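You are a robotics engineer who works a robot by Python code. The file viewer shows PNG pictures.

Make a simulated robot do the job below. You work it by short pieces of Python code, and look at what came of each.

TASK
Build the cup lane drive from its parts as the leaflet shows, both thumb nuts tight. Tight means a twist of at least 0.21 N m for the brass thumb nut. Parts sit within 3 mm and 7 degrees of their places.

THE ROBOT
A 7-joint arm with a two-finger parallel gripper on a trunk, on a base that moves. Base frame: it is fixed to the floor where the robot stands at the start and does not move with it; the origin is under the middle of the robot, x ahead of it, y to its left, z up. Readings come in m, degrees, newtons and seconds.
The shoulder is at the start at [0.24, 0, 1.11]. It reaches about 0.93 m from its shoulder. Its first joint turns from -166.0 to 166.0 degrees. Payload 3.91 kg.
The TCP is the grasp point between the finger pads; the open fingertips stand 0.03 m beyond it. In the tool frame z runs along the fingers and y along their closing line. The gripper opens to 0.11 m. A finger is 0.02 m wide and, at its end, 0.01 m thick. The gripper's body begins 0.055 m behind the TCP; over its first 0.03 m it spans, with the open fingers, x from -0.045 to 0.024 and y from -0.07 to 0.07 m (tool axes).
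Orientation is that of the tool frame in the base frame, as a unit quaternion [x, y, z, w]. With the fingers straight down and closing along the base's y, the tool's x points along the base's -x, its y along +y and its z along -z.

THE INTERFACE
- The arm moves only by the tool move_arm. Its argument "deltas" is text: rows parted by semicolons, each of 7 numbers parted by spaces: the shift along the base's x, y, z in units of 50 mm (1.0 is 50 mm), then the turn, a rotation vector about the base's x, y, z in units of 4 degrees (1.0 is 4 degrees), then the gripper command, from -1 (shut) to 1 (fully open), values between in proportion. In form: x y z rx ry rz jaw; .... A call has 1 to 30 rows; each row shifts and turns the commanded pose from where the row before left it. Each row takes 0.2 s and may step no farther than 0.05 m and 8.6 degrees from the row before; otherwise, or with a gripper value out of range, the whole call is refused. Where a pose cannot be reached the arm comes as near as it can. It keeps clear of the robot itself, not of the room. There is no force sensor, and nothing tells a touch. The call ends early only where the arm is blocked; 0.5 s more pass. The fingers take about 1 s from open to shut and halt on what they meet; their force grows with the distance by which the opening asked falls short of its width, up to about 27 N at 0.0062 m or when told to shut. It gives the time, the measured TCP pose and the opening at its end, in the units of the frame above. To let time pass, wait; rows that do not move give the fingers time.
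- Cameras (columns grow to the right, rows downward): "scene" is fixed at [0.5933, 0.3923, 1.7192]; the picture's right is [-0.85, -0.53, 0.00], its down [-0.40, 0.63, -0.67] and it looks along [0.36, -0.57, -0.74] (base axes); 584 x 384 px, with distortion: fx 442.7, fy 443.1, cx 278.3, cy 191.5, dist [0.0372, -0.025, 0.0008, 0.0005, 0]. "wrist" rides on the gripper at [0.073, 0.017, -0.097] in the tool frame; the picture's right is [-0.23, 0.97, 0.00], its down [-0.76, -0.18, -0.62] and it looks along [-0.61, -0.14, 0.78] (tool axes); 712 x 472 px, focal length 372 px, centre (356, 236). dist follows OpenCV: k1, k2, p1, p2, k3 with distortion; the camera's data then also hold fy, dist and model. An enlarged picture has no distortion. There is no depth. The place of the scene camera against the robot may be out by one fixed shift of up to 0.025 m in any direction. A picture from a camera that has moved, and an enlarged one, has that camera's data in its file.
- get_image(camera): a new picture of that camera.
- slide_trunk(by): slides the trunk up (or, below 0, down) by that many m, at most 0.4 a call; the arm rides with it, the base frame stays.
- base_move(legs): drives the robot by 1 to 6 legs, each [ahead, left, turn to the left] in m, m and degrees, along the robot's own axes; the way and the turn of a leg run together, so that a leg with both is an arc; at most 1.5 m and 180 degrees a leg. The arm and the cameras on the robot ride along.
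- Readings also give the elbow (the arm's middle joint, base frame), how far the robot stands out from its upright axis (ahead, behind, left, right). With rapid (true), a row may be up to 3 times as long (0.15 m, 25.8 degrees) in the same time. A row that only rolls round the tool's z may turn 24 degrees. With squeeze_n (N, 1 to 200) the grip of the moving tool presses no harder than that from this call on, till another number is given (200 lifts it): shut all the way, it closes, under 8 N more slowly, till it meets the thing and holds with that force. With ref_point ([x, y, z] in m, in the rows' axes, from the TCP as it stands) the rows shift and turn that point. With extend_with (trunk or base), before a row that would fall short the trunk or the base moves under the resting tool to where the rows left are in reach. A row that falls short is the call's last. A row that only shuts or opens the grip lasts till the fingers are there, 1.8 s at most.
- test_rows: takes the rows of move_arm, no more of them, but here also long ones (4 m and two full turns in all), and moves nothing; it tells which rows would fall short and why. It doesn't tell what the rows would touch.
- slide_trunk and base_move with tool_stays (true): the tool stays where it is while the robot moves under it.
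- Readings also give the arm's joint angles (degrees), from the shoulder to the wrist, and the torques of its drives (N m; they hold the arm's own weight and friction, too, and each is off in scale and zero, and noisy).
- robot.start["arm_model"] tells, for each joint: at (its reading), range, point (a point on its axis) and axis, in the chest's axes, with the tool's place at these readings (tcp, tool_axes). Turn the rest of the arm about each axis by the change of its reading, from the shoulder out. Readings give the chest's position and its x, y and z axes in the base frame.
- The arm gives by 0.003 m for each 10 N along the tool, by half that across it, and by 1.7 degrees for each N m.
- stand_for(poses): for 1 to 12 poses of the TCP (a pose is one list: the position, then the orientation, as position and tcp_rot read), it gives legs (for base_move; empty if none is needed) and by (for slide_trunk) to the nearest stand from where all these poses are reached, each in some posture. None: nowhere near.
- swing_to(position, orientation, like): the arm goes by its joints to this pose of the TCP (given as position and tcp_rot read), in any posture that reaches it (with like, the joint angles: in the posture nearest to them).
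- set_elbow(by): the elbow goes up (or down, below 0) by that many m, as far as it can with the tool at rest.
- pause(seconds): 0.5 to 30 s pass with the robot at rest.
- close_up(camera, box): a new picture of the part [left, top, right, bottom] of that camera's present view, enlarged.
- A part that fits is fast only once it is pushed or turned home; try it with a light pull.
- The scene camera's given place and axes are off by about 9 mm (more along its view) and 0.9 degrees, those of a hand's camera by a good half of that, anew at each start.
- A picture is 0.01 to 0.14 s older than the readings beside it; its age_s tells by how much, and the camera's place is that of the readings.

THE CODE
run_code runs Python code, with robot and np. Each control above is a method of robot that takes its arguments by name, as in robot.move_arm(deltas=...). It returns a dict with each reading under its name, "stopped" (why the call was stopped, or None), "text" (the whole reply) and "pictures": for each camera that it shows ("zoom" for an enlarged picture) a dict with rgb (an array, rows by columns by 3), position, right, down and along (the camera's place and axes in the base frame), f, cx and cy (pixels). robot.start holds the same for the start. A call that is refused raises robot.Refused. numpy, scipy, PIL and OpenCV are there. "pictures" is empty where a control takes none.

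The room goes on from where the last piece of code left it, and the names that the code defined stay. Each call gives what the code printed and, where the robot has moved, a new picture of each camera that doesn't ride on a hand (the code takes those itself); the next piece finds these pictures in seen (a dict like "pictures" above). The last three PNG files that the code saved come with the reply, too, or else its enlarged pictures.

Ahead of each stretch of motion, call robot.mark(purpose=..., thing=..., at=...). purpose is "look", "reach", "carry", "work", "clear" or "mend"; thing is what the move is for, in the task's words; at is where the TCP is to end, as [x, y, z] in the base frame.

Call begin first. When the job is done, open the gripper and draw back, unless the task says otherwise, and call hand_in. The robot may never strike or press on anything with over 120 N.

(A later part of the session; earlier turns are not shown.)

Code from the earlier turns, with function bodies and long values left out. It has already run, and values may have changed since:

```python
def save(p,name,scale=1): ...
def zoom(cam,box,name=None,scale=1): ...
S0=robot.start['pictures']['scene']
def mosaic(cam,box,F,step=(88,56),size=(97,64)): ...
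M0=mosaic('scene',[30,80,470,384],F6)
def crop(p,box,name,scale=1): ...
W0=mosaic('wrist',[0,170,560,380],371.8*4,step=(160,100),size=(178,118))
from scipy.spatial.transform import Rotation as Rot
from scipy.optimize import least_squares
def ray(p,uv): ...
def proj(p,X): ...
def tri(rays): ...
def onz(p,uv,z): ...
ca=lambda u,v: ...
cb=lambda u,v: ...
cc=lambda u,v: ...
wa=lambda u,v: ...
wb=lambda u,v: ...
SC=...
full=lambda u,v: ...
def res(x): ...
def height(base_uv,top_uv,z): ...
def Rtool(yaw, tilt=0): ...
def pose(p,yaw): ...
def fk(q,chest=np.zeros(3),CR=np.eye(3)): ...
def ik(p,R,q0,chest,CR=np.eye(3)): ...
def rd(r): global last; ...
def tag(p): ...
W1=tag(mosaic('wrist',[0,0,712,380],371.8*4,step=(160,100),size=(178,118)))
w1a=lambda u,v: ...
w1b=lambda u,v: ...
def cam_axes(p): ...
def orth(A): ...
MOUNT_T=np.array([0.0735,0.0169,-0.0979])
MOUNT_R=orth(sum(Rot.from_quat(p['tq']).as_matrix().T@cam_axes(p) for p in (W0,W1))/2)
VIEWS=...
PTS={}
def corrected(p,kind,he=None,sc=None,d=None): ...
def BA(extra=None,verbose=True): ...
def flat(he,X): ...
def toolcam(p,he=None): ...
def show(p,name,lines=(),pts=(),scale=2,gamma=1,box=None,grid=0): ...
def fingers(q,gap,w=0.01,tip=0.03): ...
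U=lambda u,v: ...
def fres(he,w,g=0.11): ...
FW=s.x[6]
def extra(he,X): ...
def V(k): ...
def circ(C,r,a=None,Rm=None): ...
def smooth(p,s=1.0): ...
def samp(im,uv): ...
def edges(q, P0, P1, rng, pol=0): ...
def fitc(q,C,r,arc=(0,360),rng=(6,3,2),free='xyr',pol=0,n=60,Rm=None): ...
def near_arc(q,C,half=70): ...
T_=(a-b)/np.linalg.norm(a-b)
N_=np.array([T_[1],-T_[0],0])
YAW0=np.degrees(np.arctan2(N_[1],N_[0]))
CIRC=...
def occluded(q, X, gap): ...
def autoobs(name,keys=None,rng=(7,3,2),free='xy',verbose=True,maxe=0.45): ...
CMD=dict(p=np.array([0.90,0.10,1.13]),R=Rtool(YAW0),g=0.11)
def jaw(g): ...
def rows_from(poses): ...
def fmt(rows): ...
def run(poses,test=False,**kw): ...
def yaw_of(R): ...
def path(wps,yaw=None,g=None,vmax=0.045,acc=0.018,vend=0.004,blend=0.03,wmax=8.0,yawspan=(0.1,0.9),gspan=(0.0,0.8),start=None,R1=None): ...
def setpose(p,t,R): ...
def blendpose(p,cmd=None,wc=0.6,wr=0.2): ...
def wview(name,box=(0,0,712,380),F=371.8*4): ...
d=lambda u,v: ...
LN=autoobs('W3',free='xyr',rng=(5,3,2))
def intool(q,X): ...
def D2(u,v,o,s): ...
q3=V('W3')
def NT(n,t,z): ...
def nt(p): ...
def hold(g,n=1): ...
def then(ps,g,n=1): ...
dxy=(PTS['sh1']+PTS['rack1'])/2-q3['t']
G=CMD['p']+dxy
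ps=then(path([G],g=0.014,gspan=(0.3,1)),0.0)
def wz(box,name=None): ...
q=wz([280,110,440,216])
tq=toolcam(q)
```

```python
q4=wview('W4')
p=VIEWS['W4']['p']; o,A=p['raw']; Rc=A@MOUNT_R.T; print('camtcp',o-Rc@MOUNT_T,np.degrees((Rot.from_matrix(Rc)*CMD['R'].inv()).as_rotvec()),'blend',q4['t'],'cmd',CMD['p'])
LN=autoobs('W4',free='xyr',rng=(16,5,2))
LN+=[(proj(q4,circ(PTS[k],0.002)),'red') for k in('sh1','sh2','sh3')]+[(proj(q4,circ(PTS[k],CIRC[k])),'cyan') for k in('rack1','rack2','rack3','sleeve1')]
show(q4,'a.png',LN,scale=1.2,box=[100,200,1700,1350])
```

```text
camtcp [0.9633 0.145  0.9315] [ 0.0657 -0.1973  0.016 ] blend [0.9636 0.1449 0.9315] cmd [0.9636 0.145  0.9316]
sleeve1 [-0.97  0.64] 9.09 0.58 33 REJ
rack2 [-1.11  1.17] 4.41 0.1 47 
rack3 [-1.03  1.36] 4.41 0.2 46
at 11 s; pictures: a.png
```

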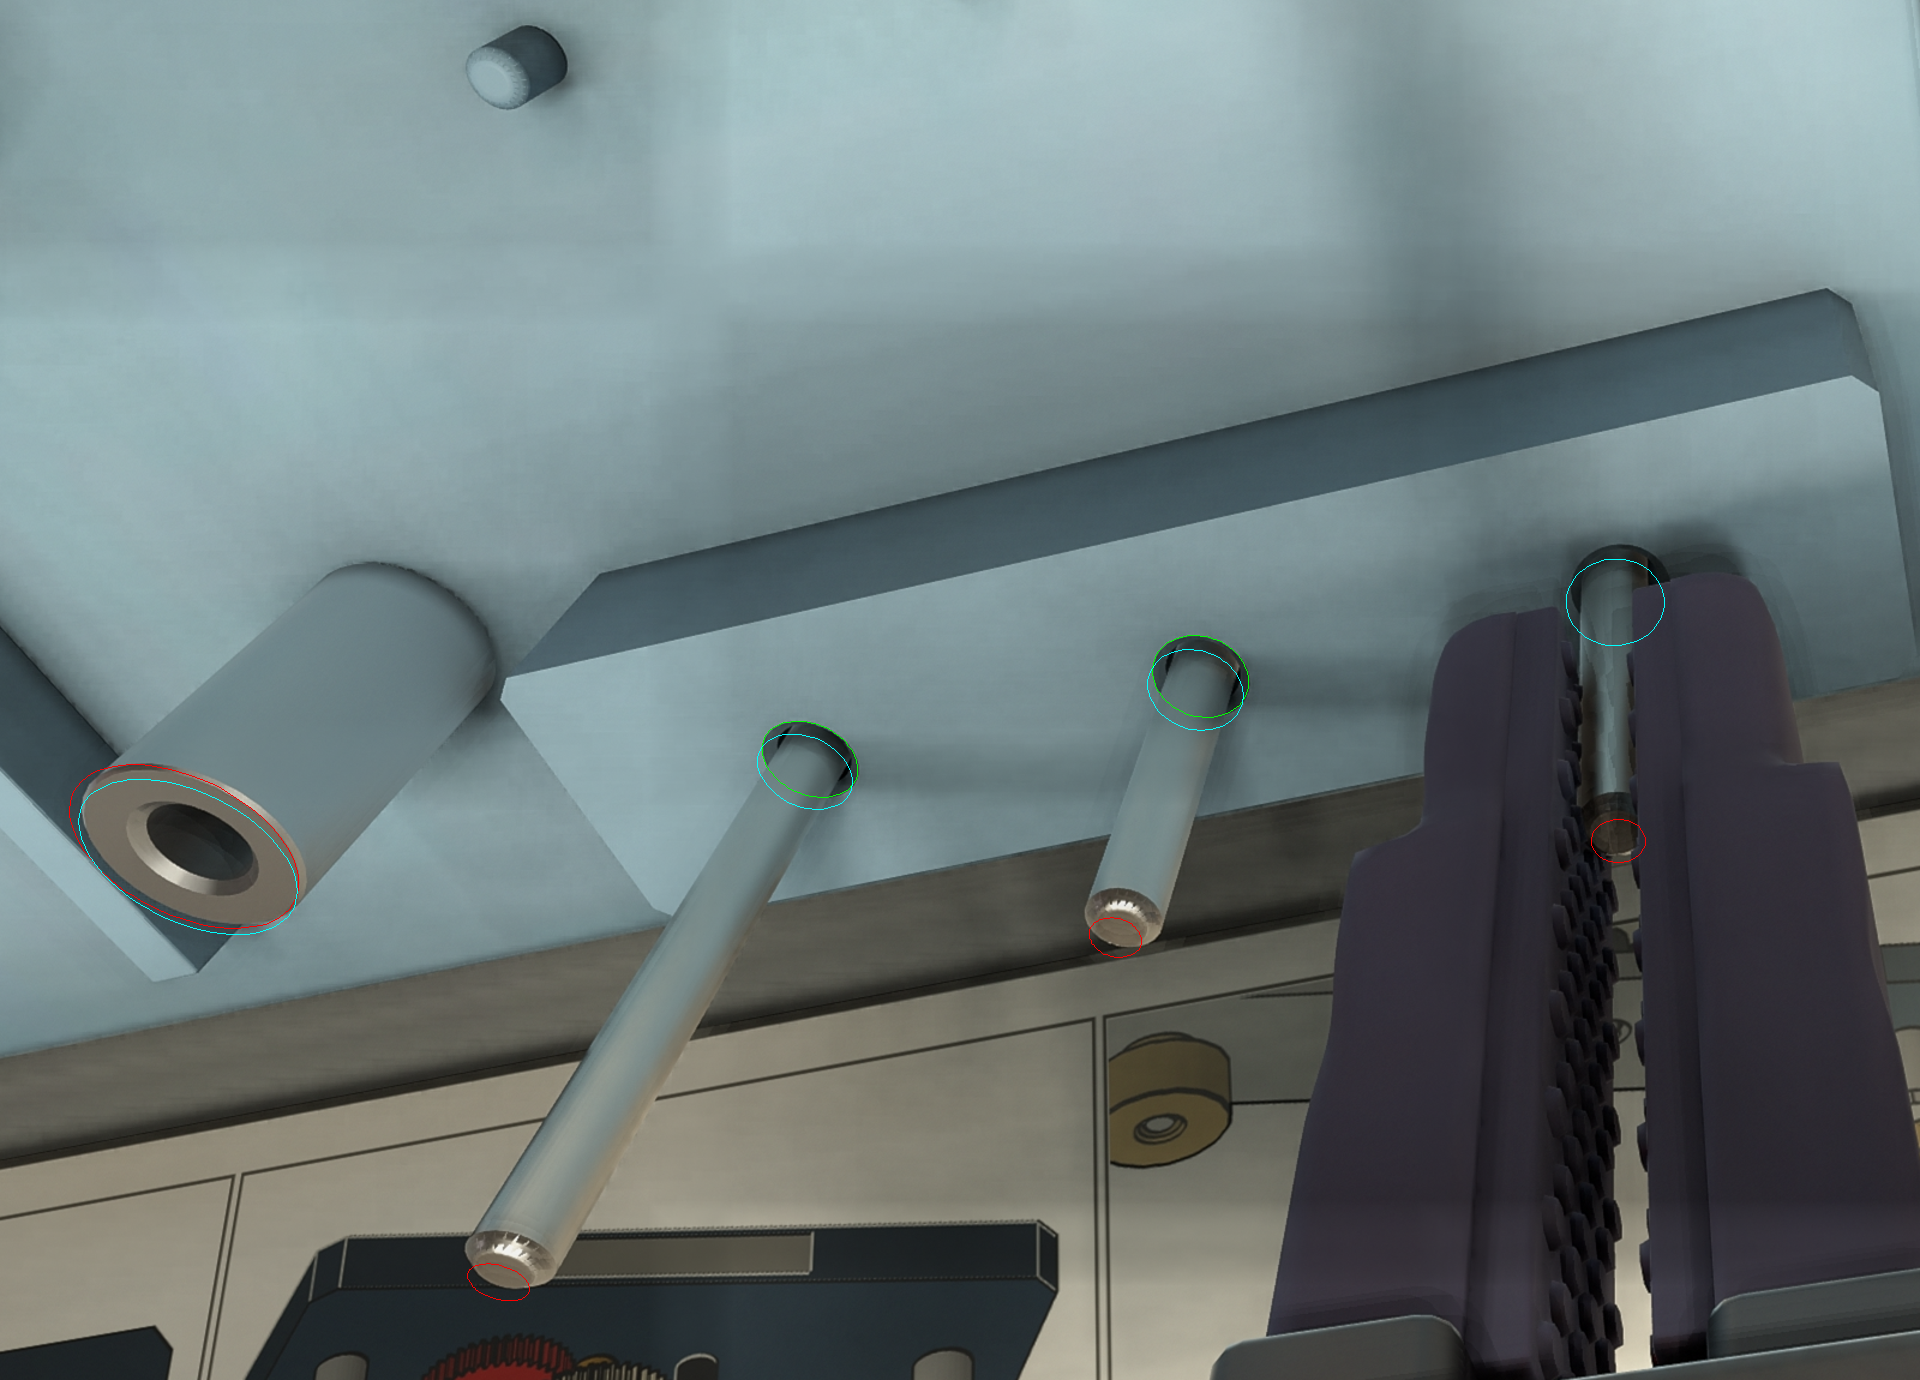

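```python
o=(100,200)
VIEWS['W4']['obs'].update(sh2=D2(1123,929,o,1.2),sh3=D2(506,1271,o,1.2),sleeve1=D2(191,847,o,1.2))
def resect(name,sig=(0.003,0.1)):
    v=VIEWS[name]; ks=[k for k in v['obs'] if k in PTS]; X=np.array([PTS[k] for k in ks]); uv=np.array([v['obs'][k] for k in ks])
    f=lambda d:np.r_[(proj(corrected(v['p'],'wrist',d=d),X)-uv).ravel()/v.get('px',1),d[:3]/sig[0],d[3:]/np.radians(sig[1])]
    s=least_squares(f,np.zeros(6),x_scale=1e-3,loss='soft_l1',f_scale=2); v['d']=s.x
    print(name,'resect',(s.x[:3]*1000).round(2),np.degrees(s.x[3:]).round(2),'res',dict(zip(ks,np.linalg.norm(s.fun[:-6].reshape(-1,2),axis=1).round(1))))
resect('W4'); autoobs('W4',free='xyr',rng=(4,2)); resect('W4')
BA(extra)
for k in ('rack1','rack2','rack3','sh1','sh2','sh3','h3','studR','washer1','washer3'): print(k,PTS[k])
```

```text
W4 resect [ 0.67 -1.09  0.16] [-0.02 -0.18  0.07] res {'rack2': np.float64(1.5), 'rack3': np.float64(0.9), 'sh2': np.float64(2.9), 'sh3': np.float64(1.0), 'sleeve1': np.float64(0.7)}
sleeve1 [ 0.15 -0.09] 8.57 0.22 53 
rack2 [-0.18 -0.02] 4.42 0.09 46 
rack3 [-0.06  0.12] 4.41 0.26 45 
W4 resect [ 0.69 -1.05  0.22] [-0.01 -0.16  0.  ] res {'rack2': np.float64(1.6), 'rack3': np.float64(1.3), 'sh2': np.float64(2.8), 'sh3': np.float64(0.5), 'sleeve1': np.float64(0.4)}
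he [ 4.46 -0.79  2.3   0.31 -0.03  0.21] +- [0.28 0.29 0.39 0.08 0.11 0.12]
sc [  5.93  -2.24 -16.72   0.35   0.    -0.46] +- [2.22 1.49 1.82 0.1  0.14 0.12]
S rms 0.53 worst sh2 1.15 
W0 rms 0.46 worst pl_e1 1.17 [-0.35 -0.96  0.02  0.03 -0.01  0.04]
W1 rms 0.46 worst pl_e1 1.53 [-0.21  1.06  0.33 -0.01  0.1   0.  ]
W2 rms 0.27 worst black2 0.61 [ 0.11 -0.09  0.07 -0.03  0.01 -0.04]
W3 rms 0.61 worst rack1 0.93 [-0.34  0.47 -0.33 -0.01  0.    0.01]
W4 rms 0.84 worst rack2 1.2 [ 0.37 -0.62  0.12 -0.   -0.07  0.01]
rack1 [0.9634 0.1449 0.8859]
rack2 [0.9578 0.1053 0.8859]
rack3 [0.9524 0.0657 0.8859]
sh1 [0.9633 0.1448 0.9214]
sh2 [0.958  0.1052 0.9216]
sh3 [0.9524 0.0657 0.9475]
h3 [ 1.0736 -0.4591  0.874 ]
studR [ 1.0641 -0.5097  0.9351]
washer1 [ 0.9285 -0.0669  0.8702]
washer3 [ 0.8571 -0.3709  0.8702]
at 11 s; pictures: none, as the robot has not moved
```

```python
zb=0.874
for k in ['h1','h2']: PTS[k]=onz(V('S'),SC[k],zb)
print(PTS['h1'],PTS['h2'],PTS['h3'],onz(V('S'),SC['h3'],zb))
H=np.r_[PTS['h1'][:2],0.9316+(0.874-0.865)+0.012]
robot.mark(purpose='carry',thing='short shaft',at=[float(H[0]),float(H[1]),0.928])
c=CMD['p']
ps=path([c+[0,0,0.055],NT(0.90,0.22,1.02),NT(0.97,-0.10,1.02),np.r_[H[:2],1.0],H],blend=[0.025,0.05,0.1,0.035])
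print(len(ps)); print(np.array([nt(p[0]) for p in ps]))
run(ps,test=True)
```

```text
[ 1.0827 -0.3919  0.874 ] [ 1.0784 -0.4258  0.874 ] [ 1.0736 -0.4591  0.874 ] [ 1.0736 -0.4594  0.874 ]
18
[[ 0.9332  0.2805  0.9464]
 [ 0.9316  0.2776  0.9787]
 [ 0.9151  0.2472  1.0048]
 [ 0.9065  0.2057  1.0175]
 [ 0.9128  0.1616  1.02  ]
 [ 0.9223  0.1179  1.02  ]
 [ 0.9319  0.0742  1.02  ]
 [ 0.9415  0.0305  1.02  ]
 [ 0.9513 -0.0132  1.02  ]
 [ 0.9654 -0.0556  1.0192]
 [ 0.9859 -0.0953  1.0174]
 [ 1.0124 -0.1312  1.0145]
 [ 1.0438 -0.1628  1.0106]
 [ 1.0777 -0.1917  1.0063]
 [ 1.1088 -0.2182  1.0014]
 [ 1.1255 -0.2323  0.9817]
 [ 1.1275 -0.234   0.9619]
 [ 1.1275 -0.234   0.9526]]
every row is in reach
at 11 s; pictures: scene
```

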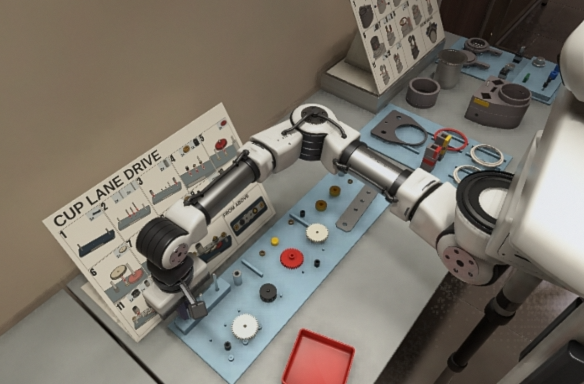

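```python
ps=[(c+[0,0,0.008],CMD['R'],0.0),(c+[0,0,0.027],CMD['R'],0.0)]
ps+=path([c+[0,0,0.065],NT(0.905,0.22,1.022),NT(0.97,-0.10,1.02),np.r_[H[:2],1.0],H],blend=[0.02,0.05,0.1,0.035],start=ps[-1],acc=0.03)
print(len(ps)); run(ps)
q5=wview('W5')
LN=[(proj(q5,circ(PTS[k],0.0042)),'cyan') for k in('h1','h2','h3')]+[(proj(q5,circ(PTS['studR'],0.003)),'red')]
show(q5,'a.png',LN,scale=0.65)
def sz(C,name=None,w=97,scale=2):
    u=proj(corrected(S0,'scene'),C); h=int(w*0.66); p=zoom('scene',[int(u[0]-w/2),int(u[1]-h/2),int(u[0]-w/2)+w,int(u[1]-h/2)+h]); smooth(p); q=corrected(p,'scene')
    if name: show(q,name,scale=scale,gamma=0.75)
    return q
qs=sz(PTS['h2']+[0,0,0.02],'b.png',w=70)
```

```text
19
t 15.6 p [1.0833, -0.3913, 0.9524] q [0.071, 0.998, -0.001, 0.0] gap 0.0045 stop None
  J [64.8, 93.4, -85.9, 79.6, 92.5, -94.6, 23.1] T [-0.53, 20.61, 8.24, -0.24, 0.02, 0.03, 0.01]
  err mm [ 0.6  0.6 -0.2] deg [-0.11  0.01  0.04]
at 16 s; pictures: scene, a.png, b.png
```

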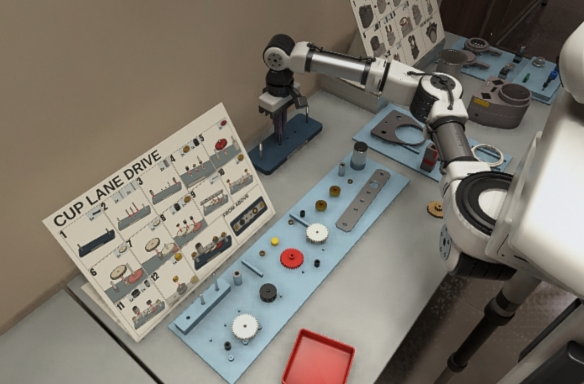

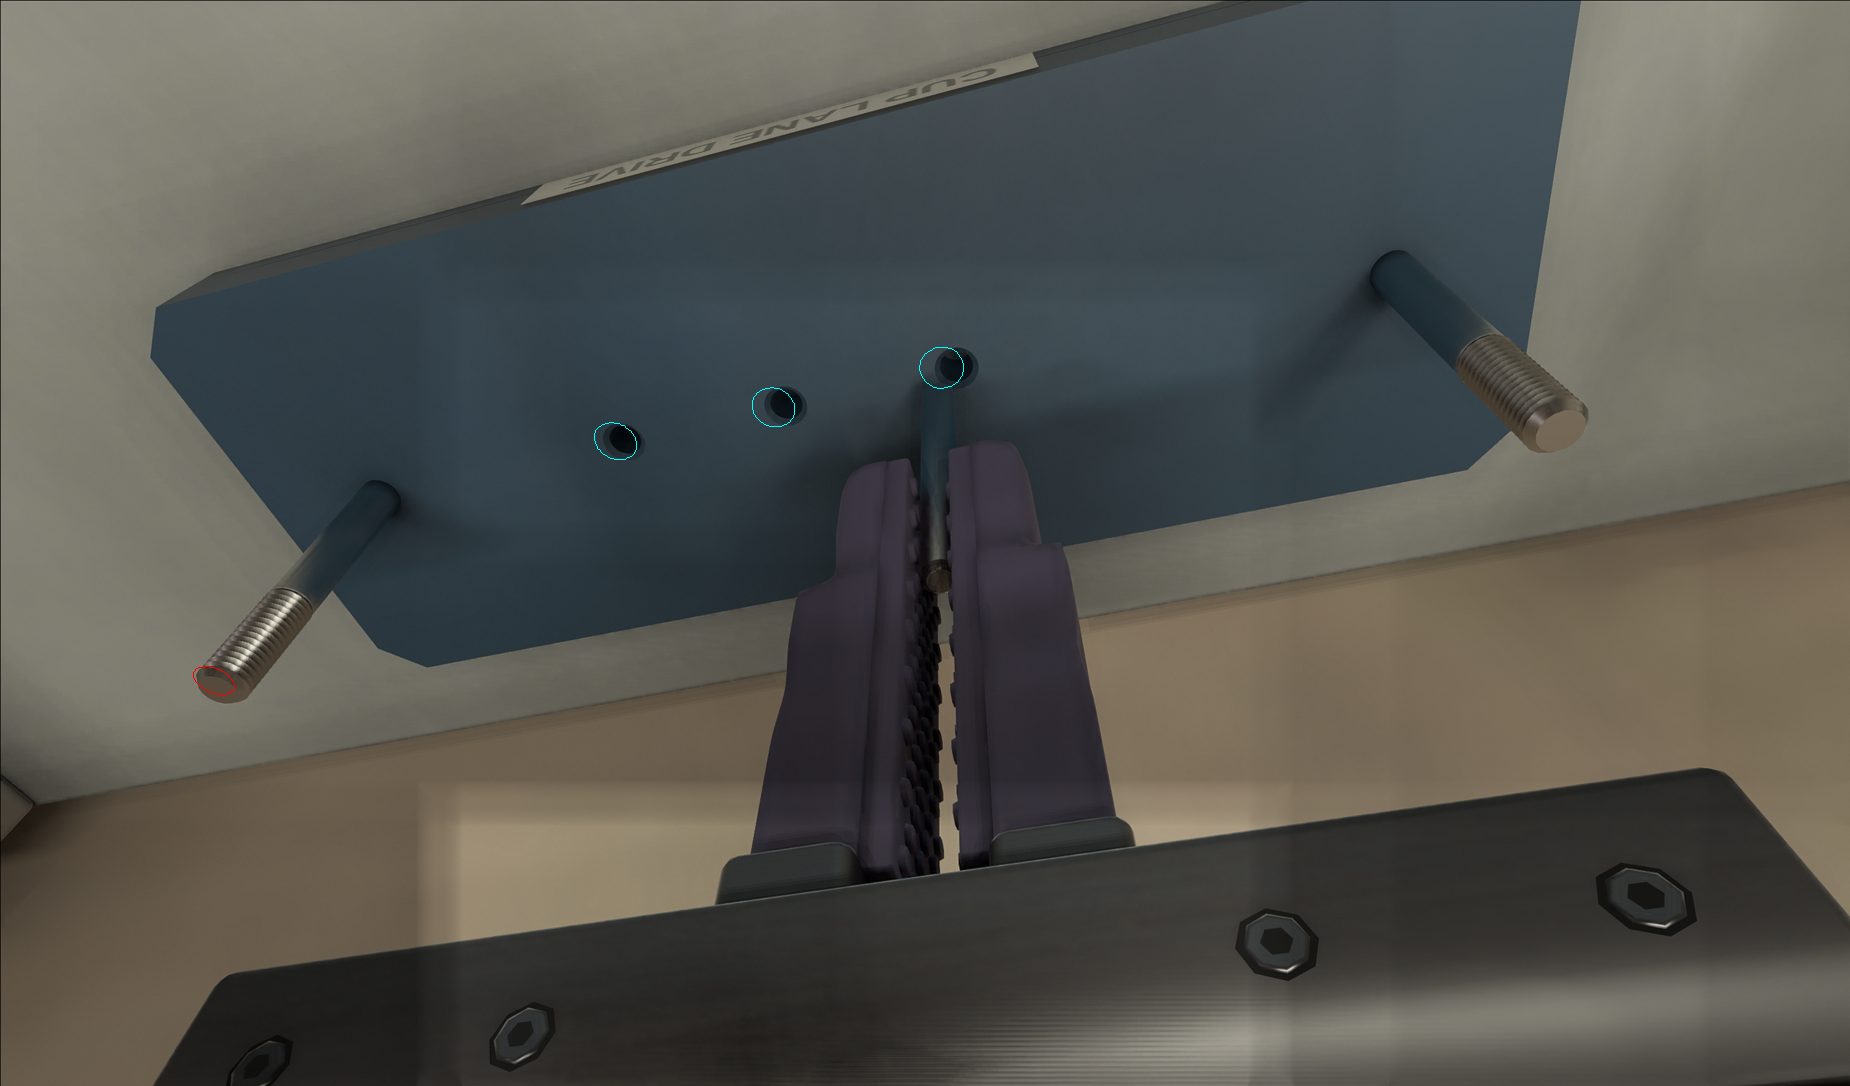

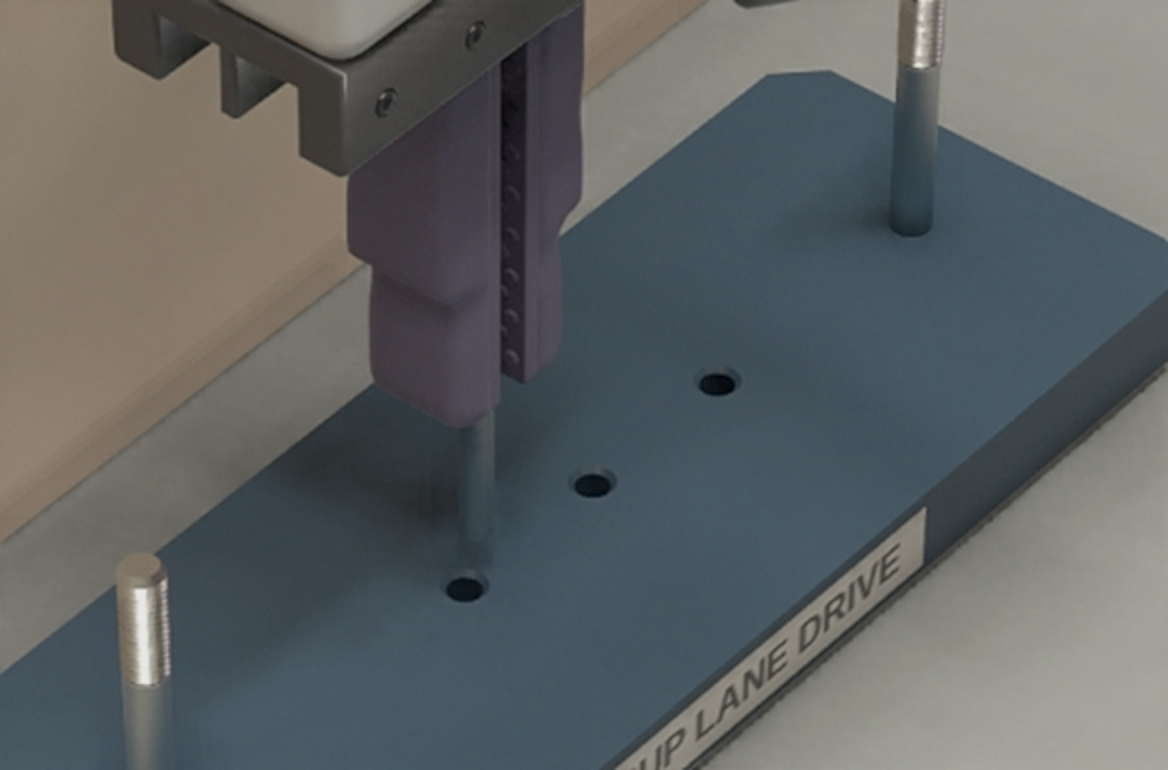

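```python
def zavg(cam,box,n=4):
    ps=[zoom(cam,box) for _ in range(n)]; p=dict(ps[0]); p['rgb']=np.mean([x['rgb'].astype(np.float32) for x in ps],0).round().astype(np.uint8); p['rgbf']=np.mean([x['rgb'].astype(np.float32) for x in ps],0); return p
def stretch(p,lo=1,hi=99,box=None):
    a=p.get('rgbf',p['rgb']).astype(np.float32); b=a if box is None else a[box[1]:box[3],box[0]:box[2]]
    l,h=np.percentile(b,lo,axis=(0,1)),np.percentile(b,hi,axis=(0,1)); q=dict(p); q['rgb']=(255*np.clip((a-l)/(h-l),0,1)**0.8).astype(np.uint8); return q
def like(p,q):
    # give zoom p the pose of the view q
    p=dict(p); p.update({k:q[k] for k in('position','right','down','along','Rt','t') if k in q}); smooth(p); return p
Z5=like(zavg('wrist',[290,110,410,190]),q5)
show(stretch(Z5,1,95),'a.png',scale=2)
u=proj(corrected(S0,'scene'),PTS['h1']+[0,-0.01,0.015]); print(u)
ZS=corrected(zavg('scene',[int(u[0])-24,int(u[1])-16,int(u[0])+25,int(u[1])+16],8),'scene'); smooth(ZS)
show(stretch(ZS,1,85),'b.png',scale=2)
show(q5,'c.png',scale=2,box=[250,450,1100,1130],gamma=0.7)
```

```text
[281.7424 138.1106]
at 16 s; pictures: a.png, b.png, c.png
```

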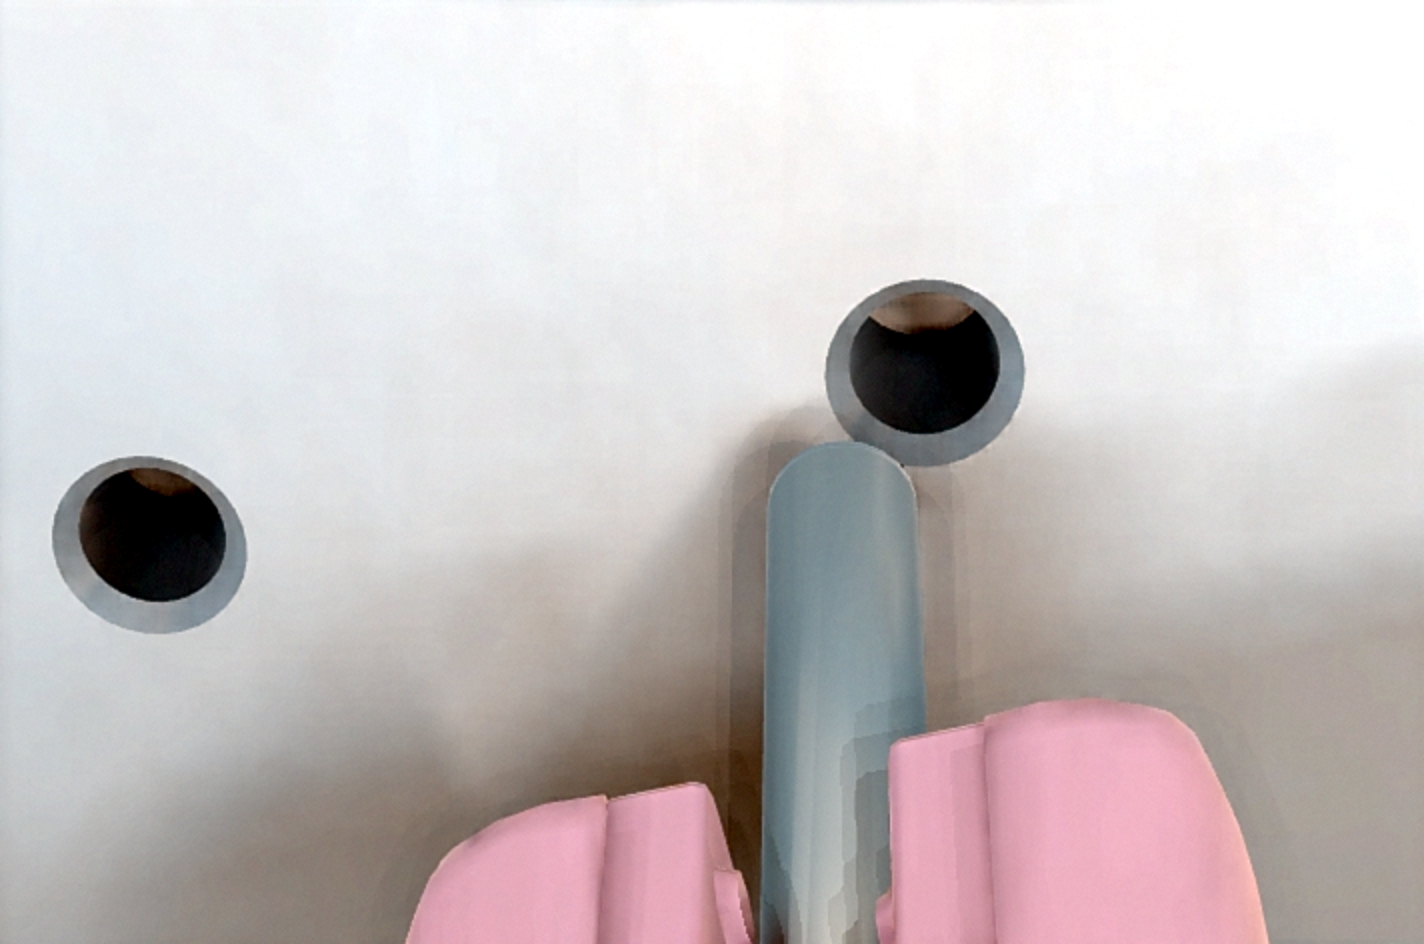

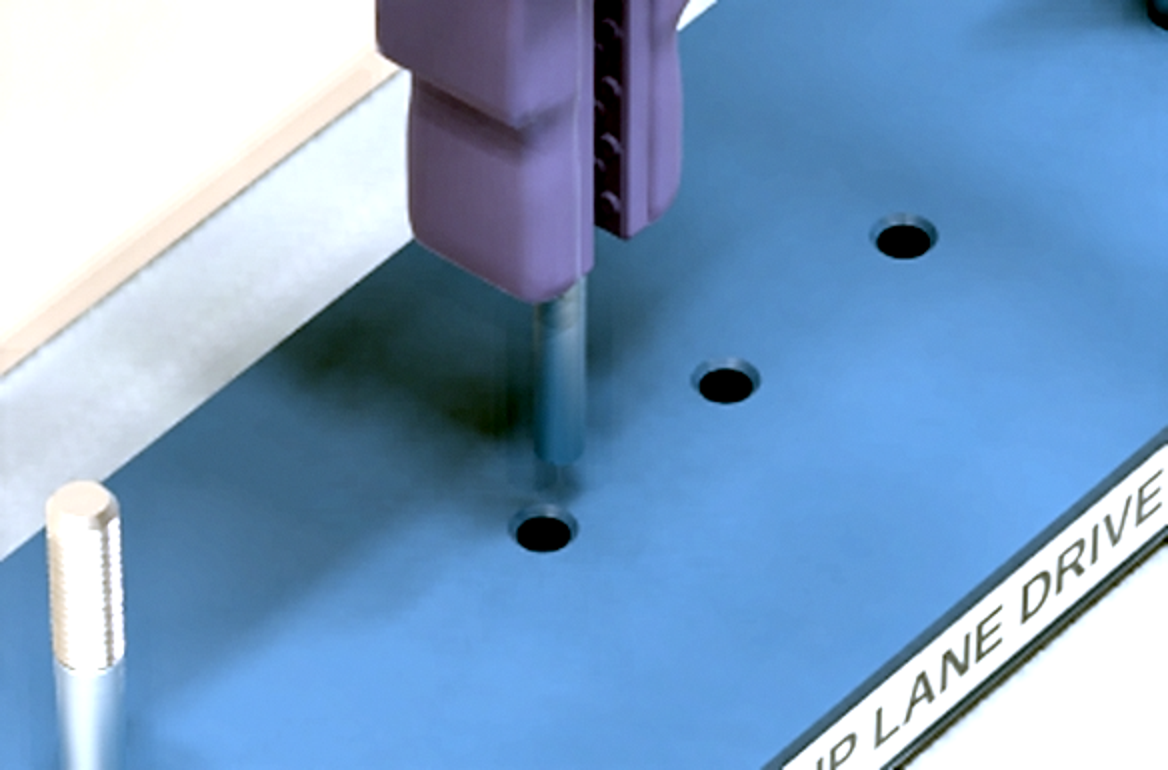

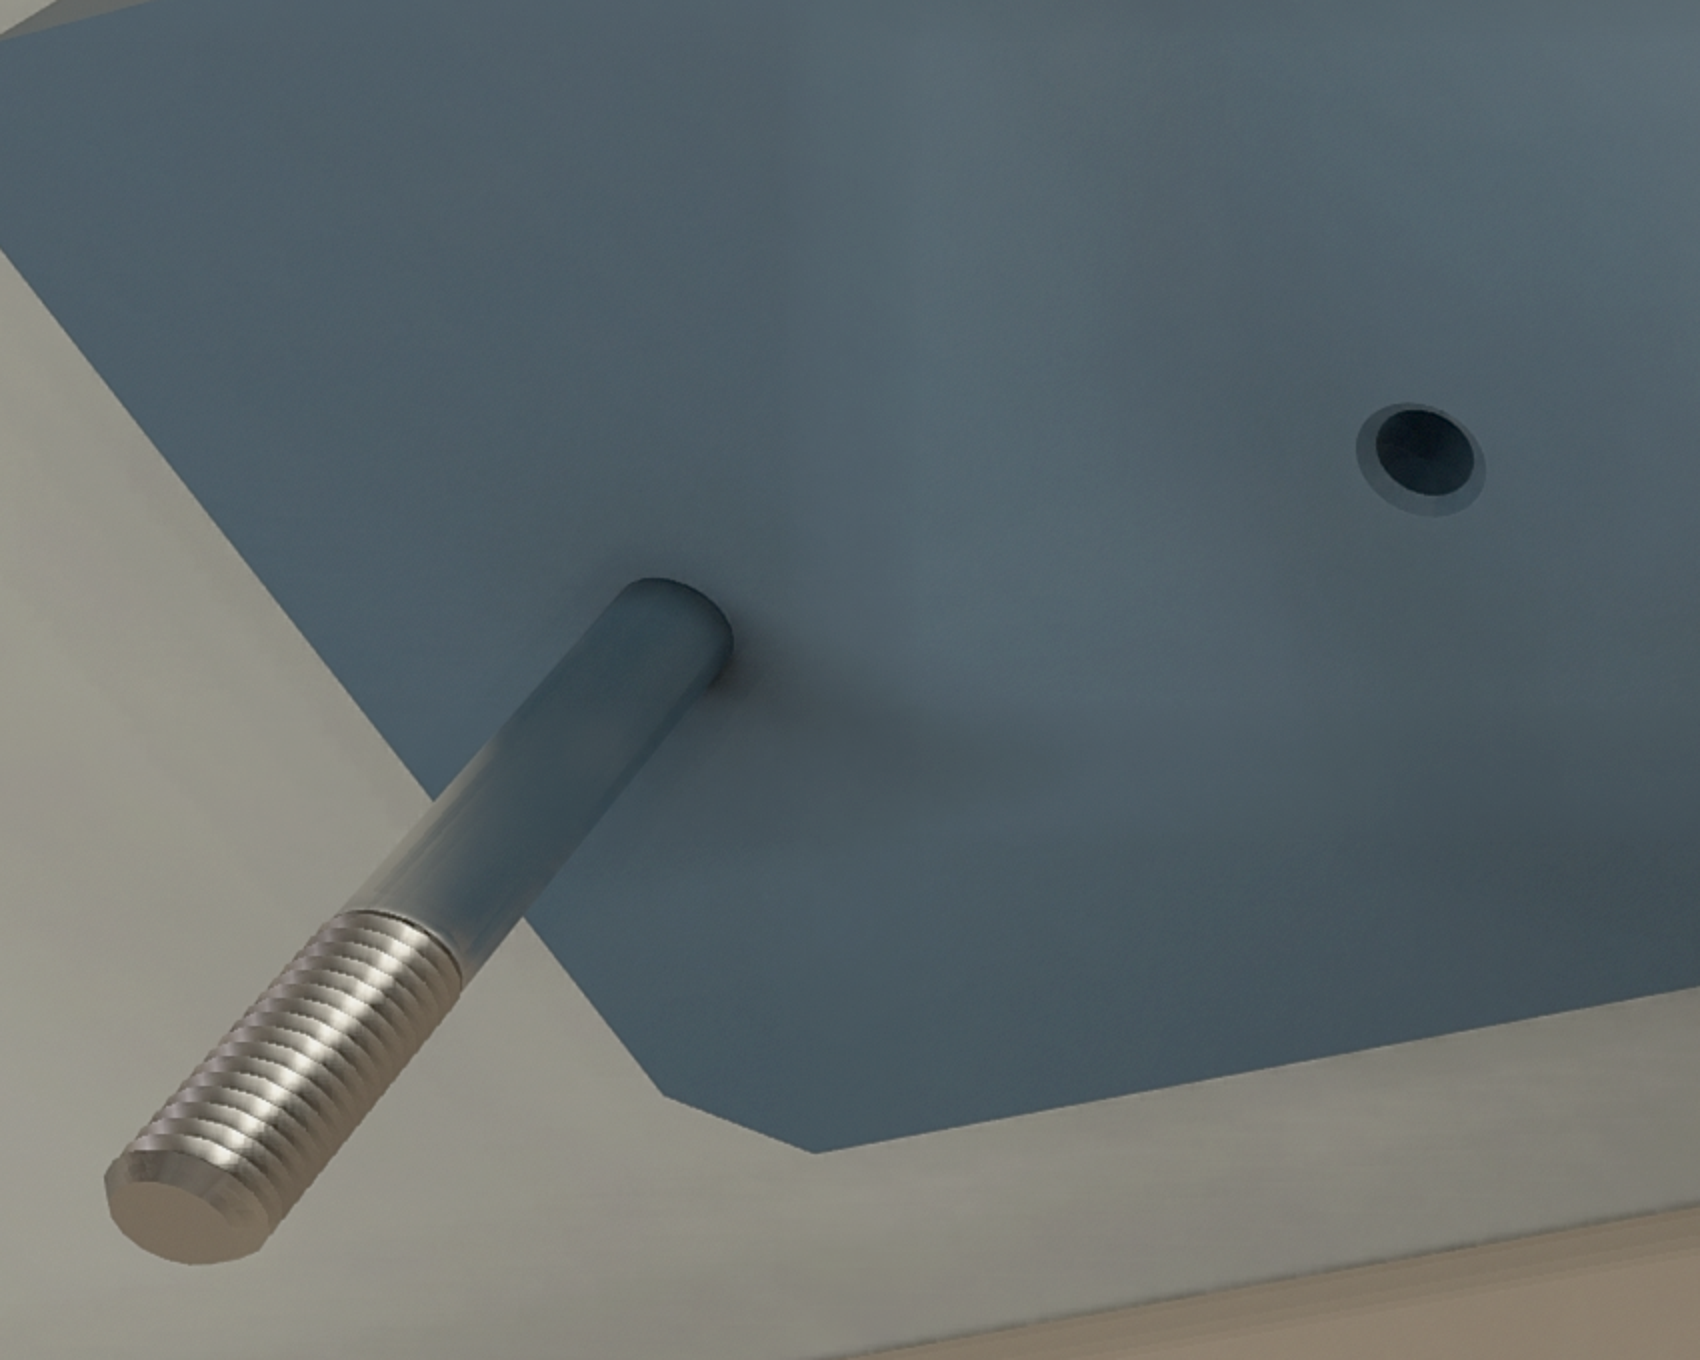

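```python
s3=lambda u,v:D2(u,v,(1250,100),3); d5=lambda u,v:D2(u,v,(0,0),0.65); c5=lambda u,v:D2(u,v,(250,450),2)
VIEWS['S']['obs'].update(cFR=s3(1485,524),cRF=s3(1475,478),cRB=s3(1113,294),cBR=s3(1046,298),studL=s3(372,829),studR=s3(1216,168),h1=s3(720,851),h2=s3(858,738),h3=s3(992,629))
VIEWS['W5']['obs'].update(cFR=d5(156,308),cRF=d5(151,357),cRB=c5(664,1096),cBR=c5(815,1154),studR=c5(177,1222),studL=d5(1561,431),h3=c5(1421,460),h2=d5(785,406),h1=d5(956,367))
VIEWS['W1']['obs'].update(cRF=w1a(348,1240),cBR=w1a(510,1417))
VIEWS['W1']['obs'].pop('studR',None)
def basecon(X):
    r=[]
    zs=np.array([X[k][2] for k in('h1','h2','h3','cFR','cRF','cRB','cBR')]); r+=list((zs-zs.mean())/0.0001)
    r.append((X['studL'][2]-X['studR'][2])/0.0001)
    d=(X['studL']-X['studR'])[:2]; Ls=np.linalg.norm(d); d/=Ls
    for k in('h1','h2','h3'): v=(X[k]-X['studR'])[:2]; r.append((d[0]*v[1]-d[1]*v[0])/0.0001)
    D=lambda a,b:np.linalg.norm((X[a]-X[b])[:2])
    r+=[(Ls-D('pl_e1','pl_e2'))/0.0002,(D('h1','h2')-D('h2','h3'))/0.0001,(D('h1','h3')-D('pl_h1','pl_h3'))/0.0002,(D('h3','studR')-D('pl_h3','pl_e2'))/0.0002]
    return np.array(r)
def extra(he,X): return np.r_[flat(he,X),fres(he,FW)/2.0,basecon(X)]
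BA(extra,False)
CIRC.update(h1=0.0041,h2=0.0041,h3=0.0041)
for k in('W5','S'): autoobs(k,keys=['h1','h2','h3'],rng=(2,1.5),free='xyr')
BA(extra)
for k in ('h1','h2','h3','studL','studR','rack1','washer1','washer3'): print(k,PTS[k],nt(PTS[k]))
q5=V('W5'); Z5=like(Z5,q5); ZS=corrected(dict(ZS,position=M0['position'],right=M0['right'],down=M0['down'],along=M0['along']),'scene')
print('tool',q5['t'],'cmd',CMD['p'])
Ch,rh,e,n=fitc(Z5,PTS['h1'],0.0041,rng=(5,2)); print('hole',Ch,rh,e,intool(q5,Ch)*1000)
Ci,ri,e,n=fitc(Z5,Ch-[0,0,0.001],0.0031,rng=(5,2),free='zr'); print('inner',Ci,ri,e)
# held shaft: lower rim from the wrist picture, lateral place from the scene picture
zt_=q5['t'][2]-0.0655
C0=onz(Z5,U(842,505),zt_); Cs,rs,e,n=fitc(Z5,C0,0.003,arc=near_arc(Z5,C0,85),rng=(6,3),free='xyr',n=120); print(Cs,rs,e,n)
uv=proj(Z5,Cs); X,e=tri([ray(Z5,uv),ray(ZS,U(559,447))]); print('tip',X,e,intool(q5,X)*1000,'to hole',(Ch-X)*1000)
print('top at y=0',[ (z,intool(q5,onz(q5,d5(938,579),q5['t'][2]-z))*1000) for z in (0.009,0.010,0.011)])
show(stretch(ZS,1,85),'b.png',[proj(ZS,circ(PTS[k],0.0041)) for k in('h1','h2','h3')]+[proj(ZS,circ(X,0.003)),proj(ZS,circ(X+[0,0,0.02],0.003))],scale=3,box=[150,80,500,320])
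```

```text
h1 [ 0.13 -0.  ] 4.1 0.14 55 
h2 [0.05 0.02] 4.11 0.13 60 
h3 [0.08 0.01] 4.1 0.16 52 
h1 [-0.12  0.59] 2.83 0.12 31 REJ
h2 [-0.19  0.51] 2.83 0.09 51 
h3 [ 0.12 -0.03] 3.16 0.11 22 REJ
he [ 4.6  -0.95  2.38  0.31 -0.09  0.12] +- [0.25 0.23 0.37 0.07 0.09 0.07]
sc [  4.89  -2.57 -16.65   0.35  -0.04  -0.37] +- [1.51 1.   1.51 0.07 0.1  0.06]
S rms 0.49 worst sh2 1.15 
W0 rms 0.44 worst pl_e1 1.0 [-0.5  -1.45 -0.19  0.02  0.01  0.03]
W1 rms 0.64 worst pl_e1 1.89 [-0.2   0.92  0.38 -0.02  0.08 -0.01]
W2 rms 0.28 worst black2 0.62 [ 0.1  -0.1   0.13 -0.02  0.01 -0.05]
W3 rms 0.61 worst rack1 0.97 [-0.23  0.54 -0.29 -0.01 -0.    0.  ]
W4 rms 0.85 worst rack2 1.23 [ 0.49 -0.55  0.15 -0.   -0.08  0.01]
W5 rms 0.34 worst cBR 0.61 [-0.16  0.01 -0.09 -0.01 -0.    0.04]
h1 [ 1.082  -0.3888  0.8777] [ 1.1263 -0.231   0.8777]
h2 [ 1.0774 -0.4222  0.8777] [ 1.1265 -0.2647  0.8777]
h3 [ 1.0727 -0.4556  0.8777] [ 1.1266 -0.2985  0.8777]
studL [ 1.0926 -0.3113  0.9361] [ 1.1258 -0.1528  0.9361]
studR [ 1.0654 -0.509   0.9361] [ 1.127  -0.3524  0.9361]
rack1 [0.9636 0.1449 0.8858] [0.9333 0.2804 0.8858]
washer1 [ 0.929  -0.067   0.8702] [0.9291 0.0658 0.8702]
washer3 [ 0.858  -0.3712  0.8702] [ 0.9021 -0.2454  0.8702]
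tool [ 1.0828 -0.3921  0.9525] cmd [ 1.0827 -0.3919  0.9526]
hole [ 1.082  -0.3888  0.8777] 0.004112745269168924 0.14173140879954213 [ 1.2828  3.3137 74.7016]
inner [ 1.082  -0.3888  0.8767] 0.0031116786864936858 0.19487637772432892
[ 1.0823 -0.3926  0.887 ] 0.0030318667480716635 0.20811043132074047 55
tip [ 1.0821 -0.3925  0.8876] [np.float64(0.0001352328003497658), np.float64(0.00013523280034948118)] [ 0.6489 -0.3205 64.8563] to hole [-0.1187  3.6639 -9.854 ]
top at y=0 [(0.009, array([ 1.8556, -0.5316,  9.0022])), (0.01, array([ 1.1261, -0.6894, 10.0023])), (0.011, array([ 0.3967, -0.8471, 11.0023]))]
at 16 s; pictures: b.png
```

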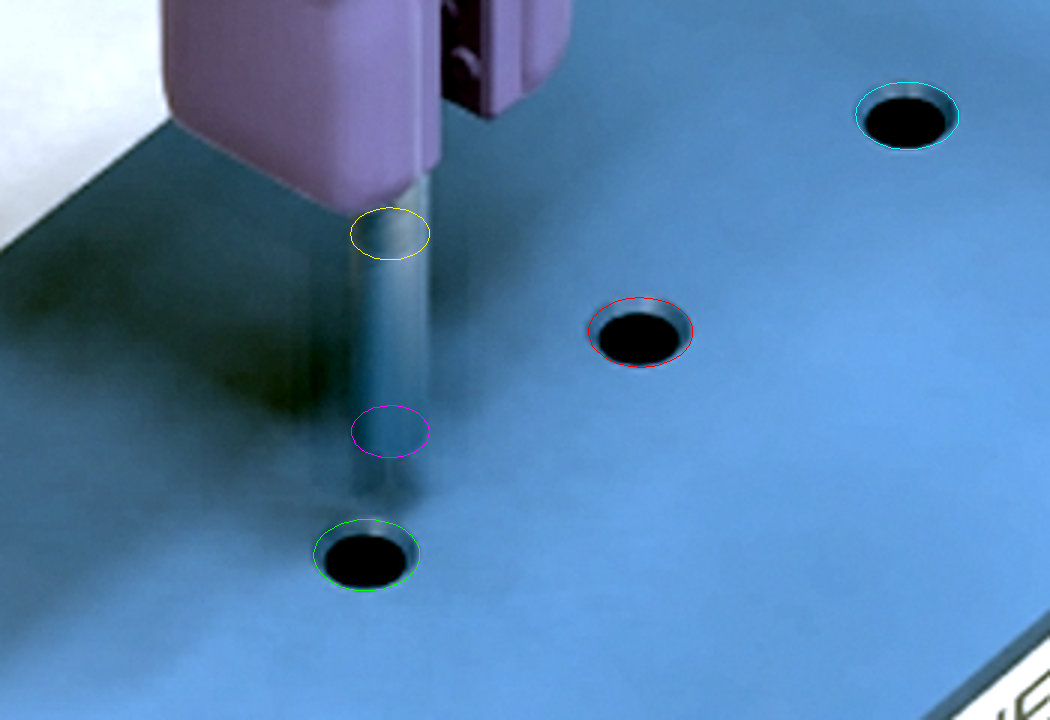

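```python
VIEWS['S']['obs']['h2']=s3(858,738); CIRC_S_SKIP=['h1','h2','h3']
far=np.degrees(np.arctan2(*(Ch-q5['position'])[[1,0]]))
Cb,rb,e,n=fitc(Z5,Ch-[0,0,0.011],0.0031,arc=(far-40,far+40),rng=(10,3),free='z',n=150); print('hole bottom',Cb,e,(Ch-Cb)[2])
TIP=intool(q5,X)
tgt=CMD['p']+np.r_[(Ch-X)[:2],-0.007]
run(path([tgt],vend=0.003,acc=0.004))
def wzoom(box,n=3):
    p=tag(zavg('wrist',box,n)); smooth(p); blendpose(p,(CMD['p'],CMD['R'])); return corrected(p,'wrist')
Z=wzoom([290,110,410,190])
C2,r2,e,n=fitc(Z,PTS['h2'],0.0041,rng=(15,5,2),free='xyr'); print('h2',(C2-PTS['h2'])*1000,r2,e)
d=C2-PTS['h2']; C1,r1,e,n=fitc(Z,PTS['h1']+d,0.0041,arc=near_arc(Z,PTS['h1'],100),rng=(4,2),free='xy'); print('h1',(C1-PTS['h1'])*1000,e)
Xs=Z['t']+Z['Rt']@TIP; print('to hole',(C1-Xs)*1000)
show(stretch(Z,1,95),'a.png',[proj(Z,circ(C1,0.0041)),proj(Z,circ(Xs,0.003)),proj(Z,circ(C2,0.0041))],scale=2)
```

```text
hole bottom [ 1.082  -0.3888  0.8669] 0.20378868665120134 0.010864516328520035
t 16.4 p [1.0829, -0.389, 0.9445] q [0.071, 0.997, -0.001, 0.0] gap 0.0045 stop None
  J [64.8, 92.7, -86.2, 80.3, 91.9, -94.2, 23.7] T [-0.3, 20.65, 8.13, -0.04, 0.03, 0.1, -0.07]
  err mm [ 0.3 -0.7 -1.1] deg [-0.11  0.01  0.03]
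h2 [-0.2492 -0.3809  0.    ] 0.003085376589041993 0.11728231593610629
h1 [ 0.1598 -0.6918  0.    ] 0.1237766833518779
to hole [ 0.1258 -0.4951 -2.8436]
at 16 s; pictures: scene, a.png
```

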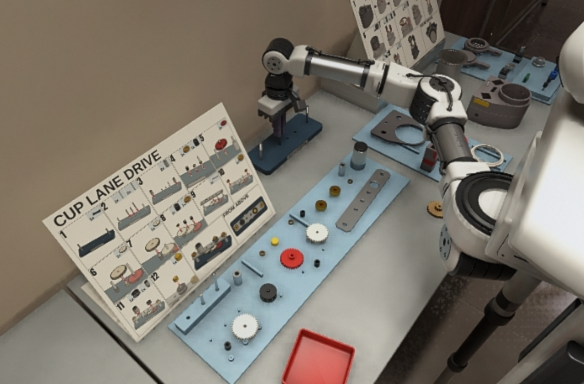

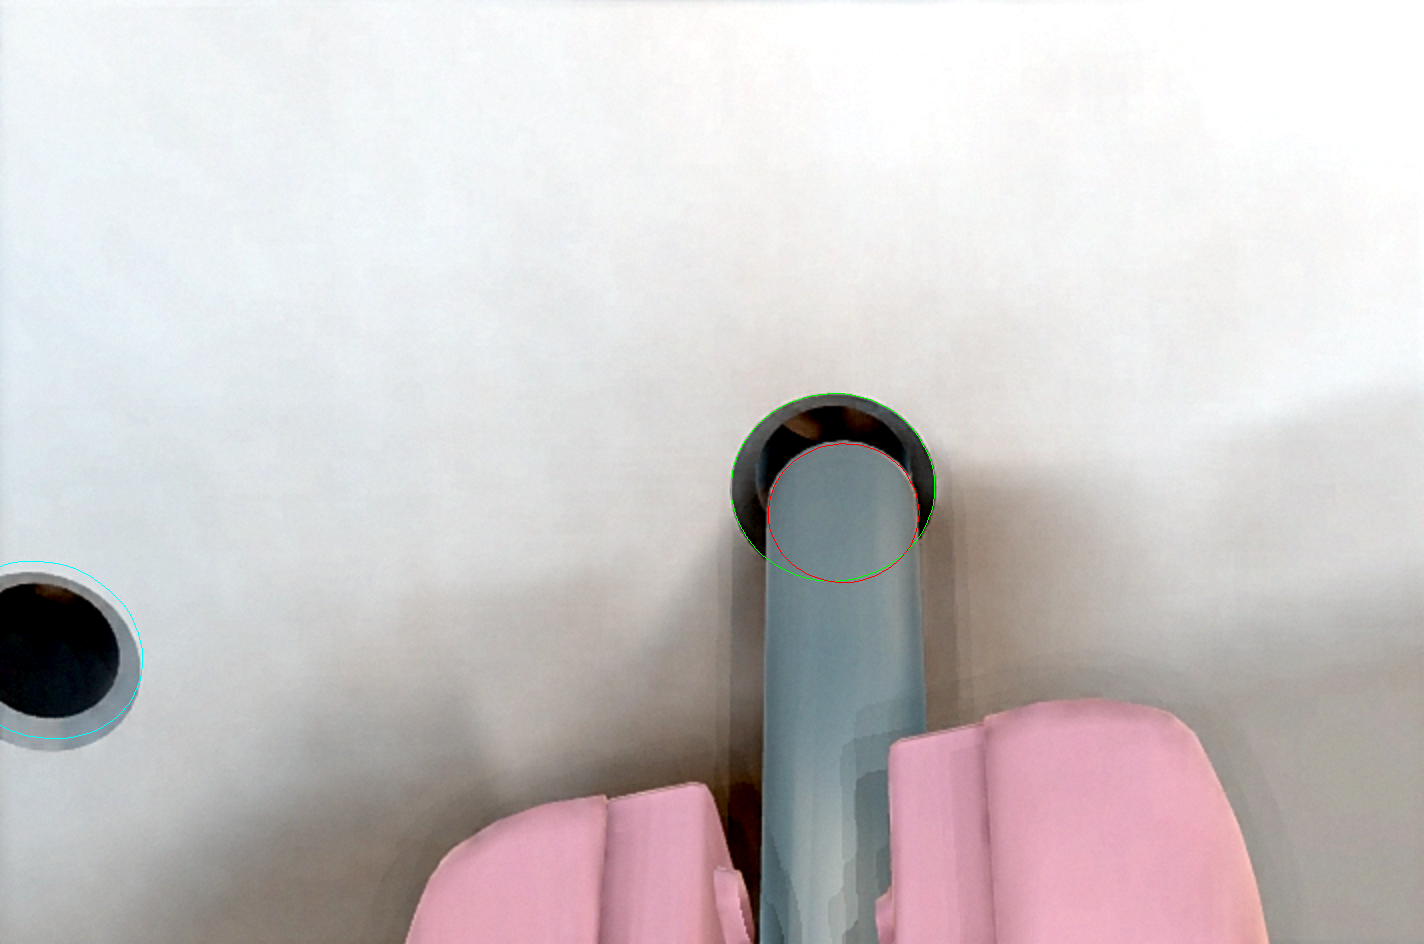

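```python
def jac(q,ch):
    t0,R0_,_=fk(q,ch); J=[]
    for i in range(7):
        q2=np.array(q,float); q2[i]+=0.01; t,R,_=fk(q2,ch); J.append(np.r_[t-t0,Rot.from_matrix(R@R0_.T).as_rotvec()]/np.radians(0.01))
    return np.array(J).T
def force(a,b=None):
    b=b or last; J=jac(b['joint angles'],np.array(b['chest position'])); dt=np.array(b['joint torques'])-np.array(a['joint torques'])
    w=np.array([1,1,1,1,3,3,3.]); F=np.linalg.lstsq(-J[:3].T*w[:,None],dt*w,rcond=None)[0]
    print('  force on hand (n,t,z)',np.array([F@N_,F@T_,F[2]]).round(1),'dT',dt.round(2)); return F
ref=last
robot.mark(purpose='work',thing='short shaft',at=[1.0827,-0.3887,0.9314])
c=CMD['p']+[0.0001,-0.0004,0]
ps=[(c-[0,0,dz],CMD['R'],0.0) for dz in (0.0015,0.004,0.008,0.0115,0.0142)]
run(ps); force(ref)
def look_base(keys=('h2','h3'),name='a.png',box=[210,110,410,242]):
    Z=wzoom(box); LN=[]
    for k in keys:
        Ci,ri,e,n=fitc(Z,PTS[k]-[0,0,0.001],0.0031,rng=(12,5,2),free='xy',pol=1); print(k,((Ci-PTS[k])*1000)[:2].round(2),round(e,2),n); LN.append(proj(Z,circ(Ci,0.0031)))
    show(stretch(Z,1,97),name,LN,scale=2); return Z
Z=look_base()
qs=sz(PTS['h2']+[0,0,0.02],'b.png',w=60)
```

```text
t 17.8 p [1.0846, -0.3881, 0.9323] q [0.071, 0.997, -0.001, 0.0] gap 0.0045 stop None
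  J [64.9, 91.1, -87.3, 80.6, 90.6, -92.9, 23.8] T [-0.29, 20.26, 8.07, 0.0, 0.12, 0.11, -0.07]
  err mm [1.9 0.6 0.9] deg [-0.11  0.01  0.03]
  force on hand (n,t,z) [ 0.1 -0.3  0.5] dT [ 0.01 -0.39 -0.06  0.04  0.09  0.01  0.  ]
h2 [ 0.4  -0.65] 0.2 60
h3 [ 0.44 -0.58] 0.32 60
at 18 s; pictures: scene, a.png, b.png
```

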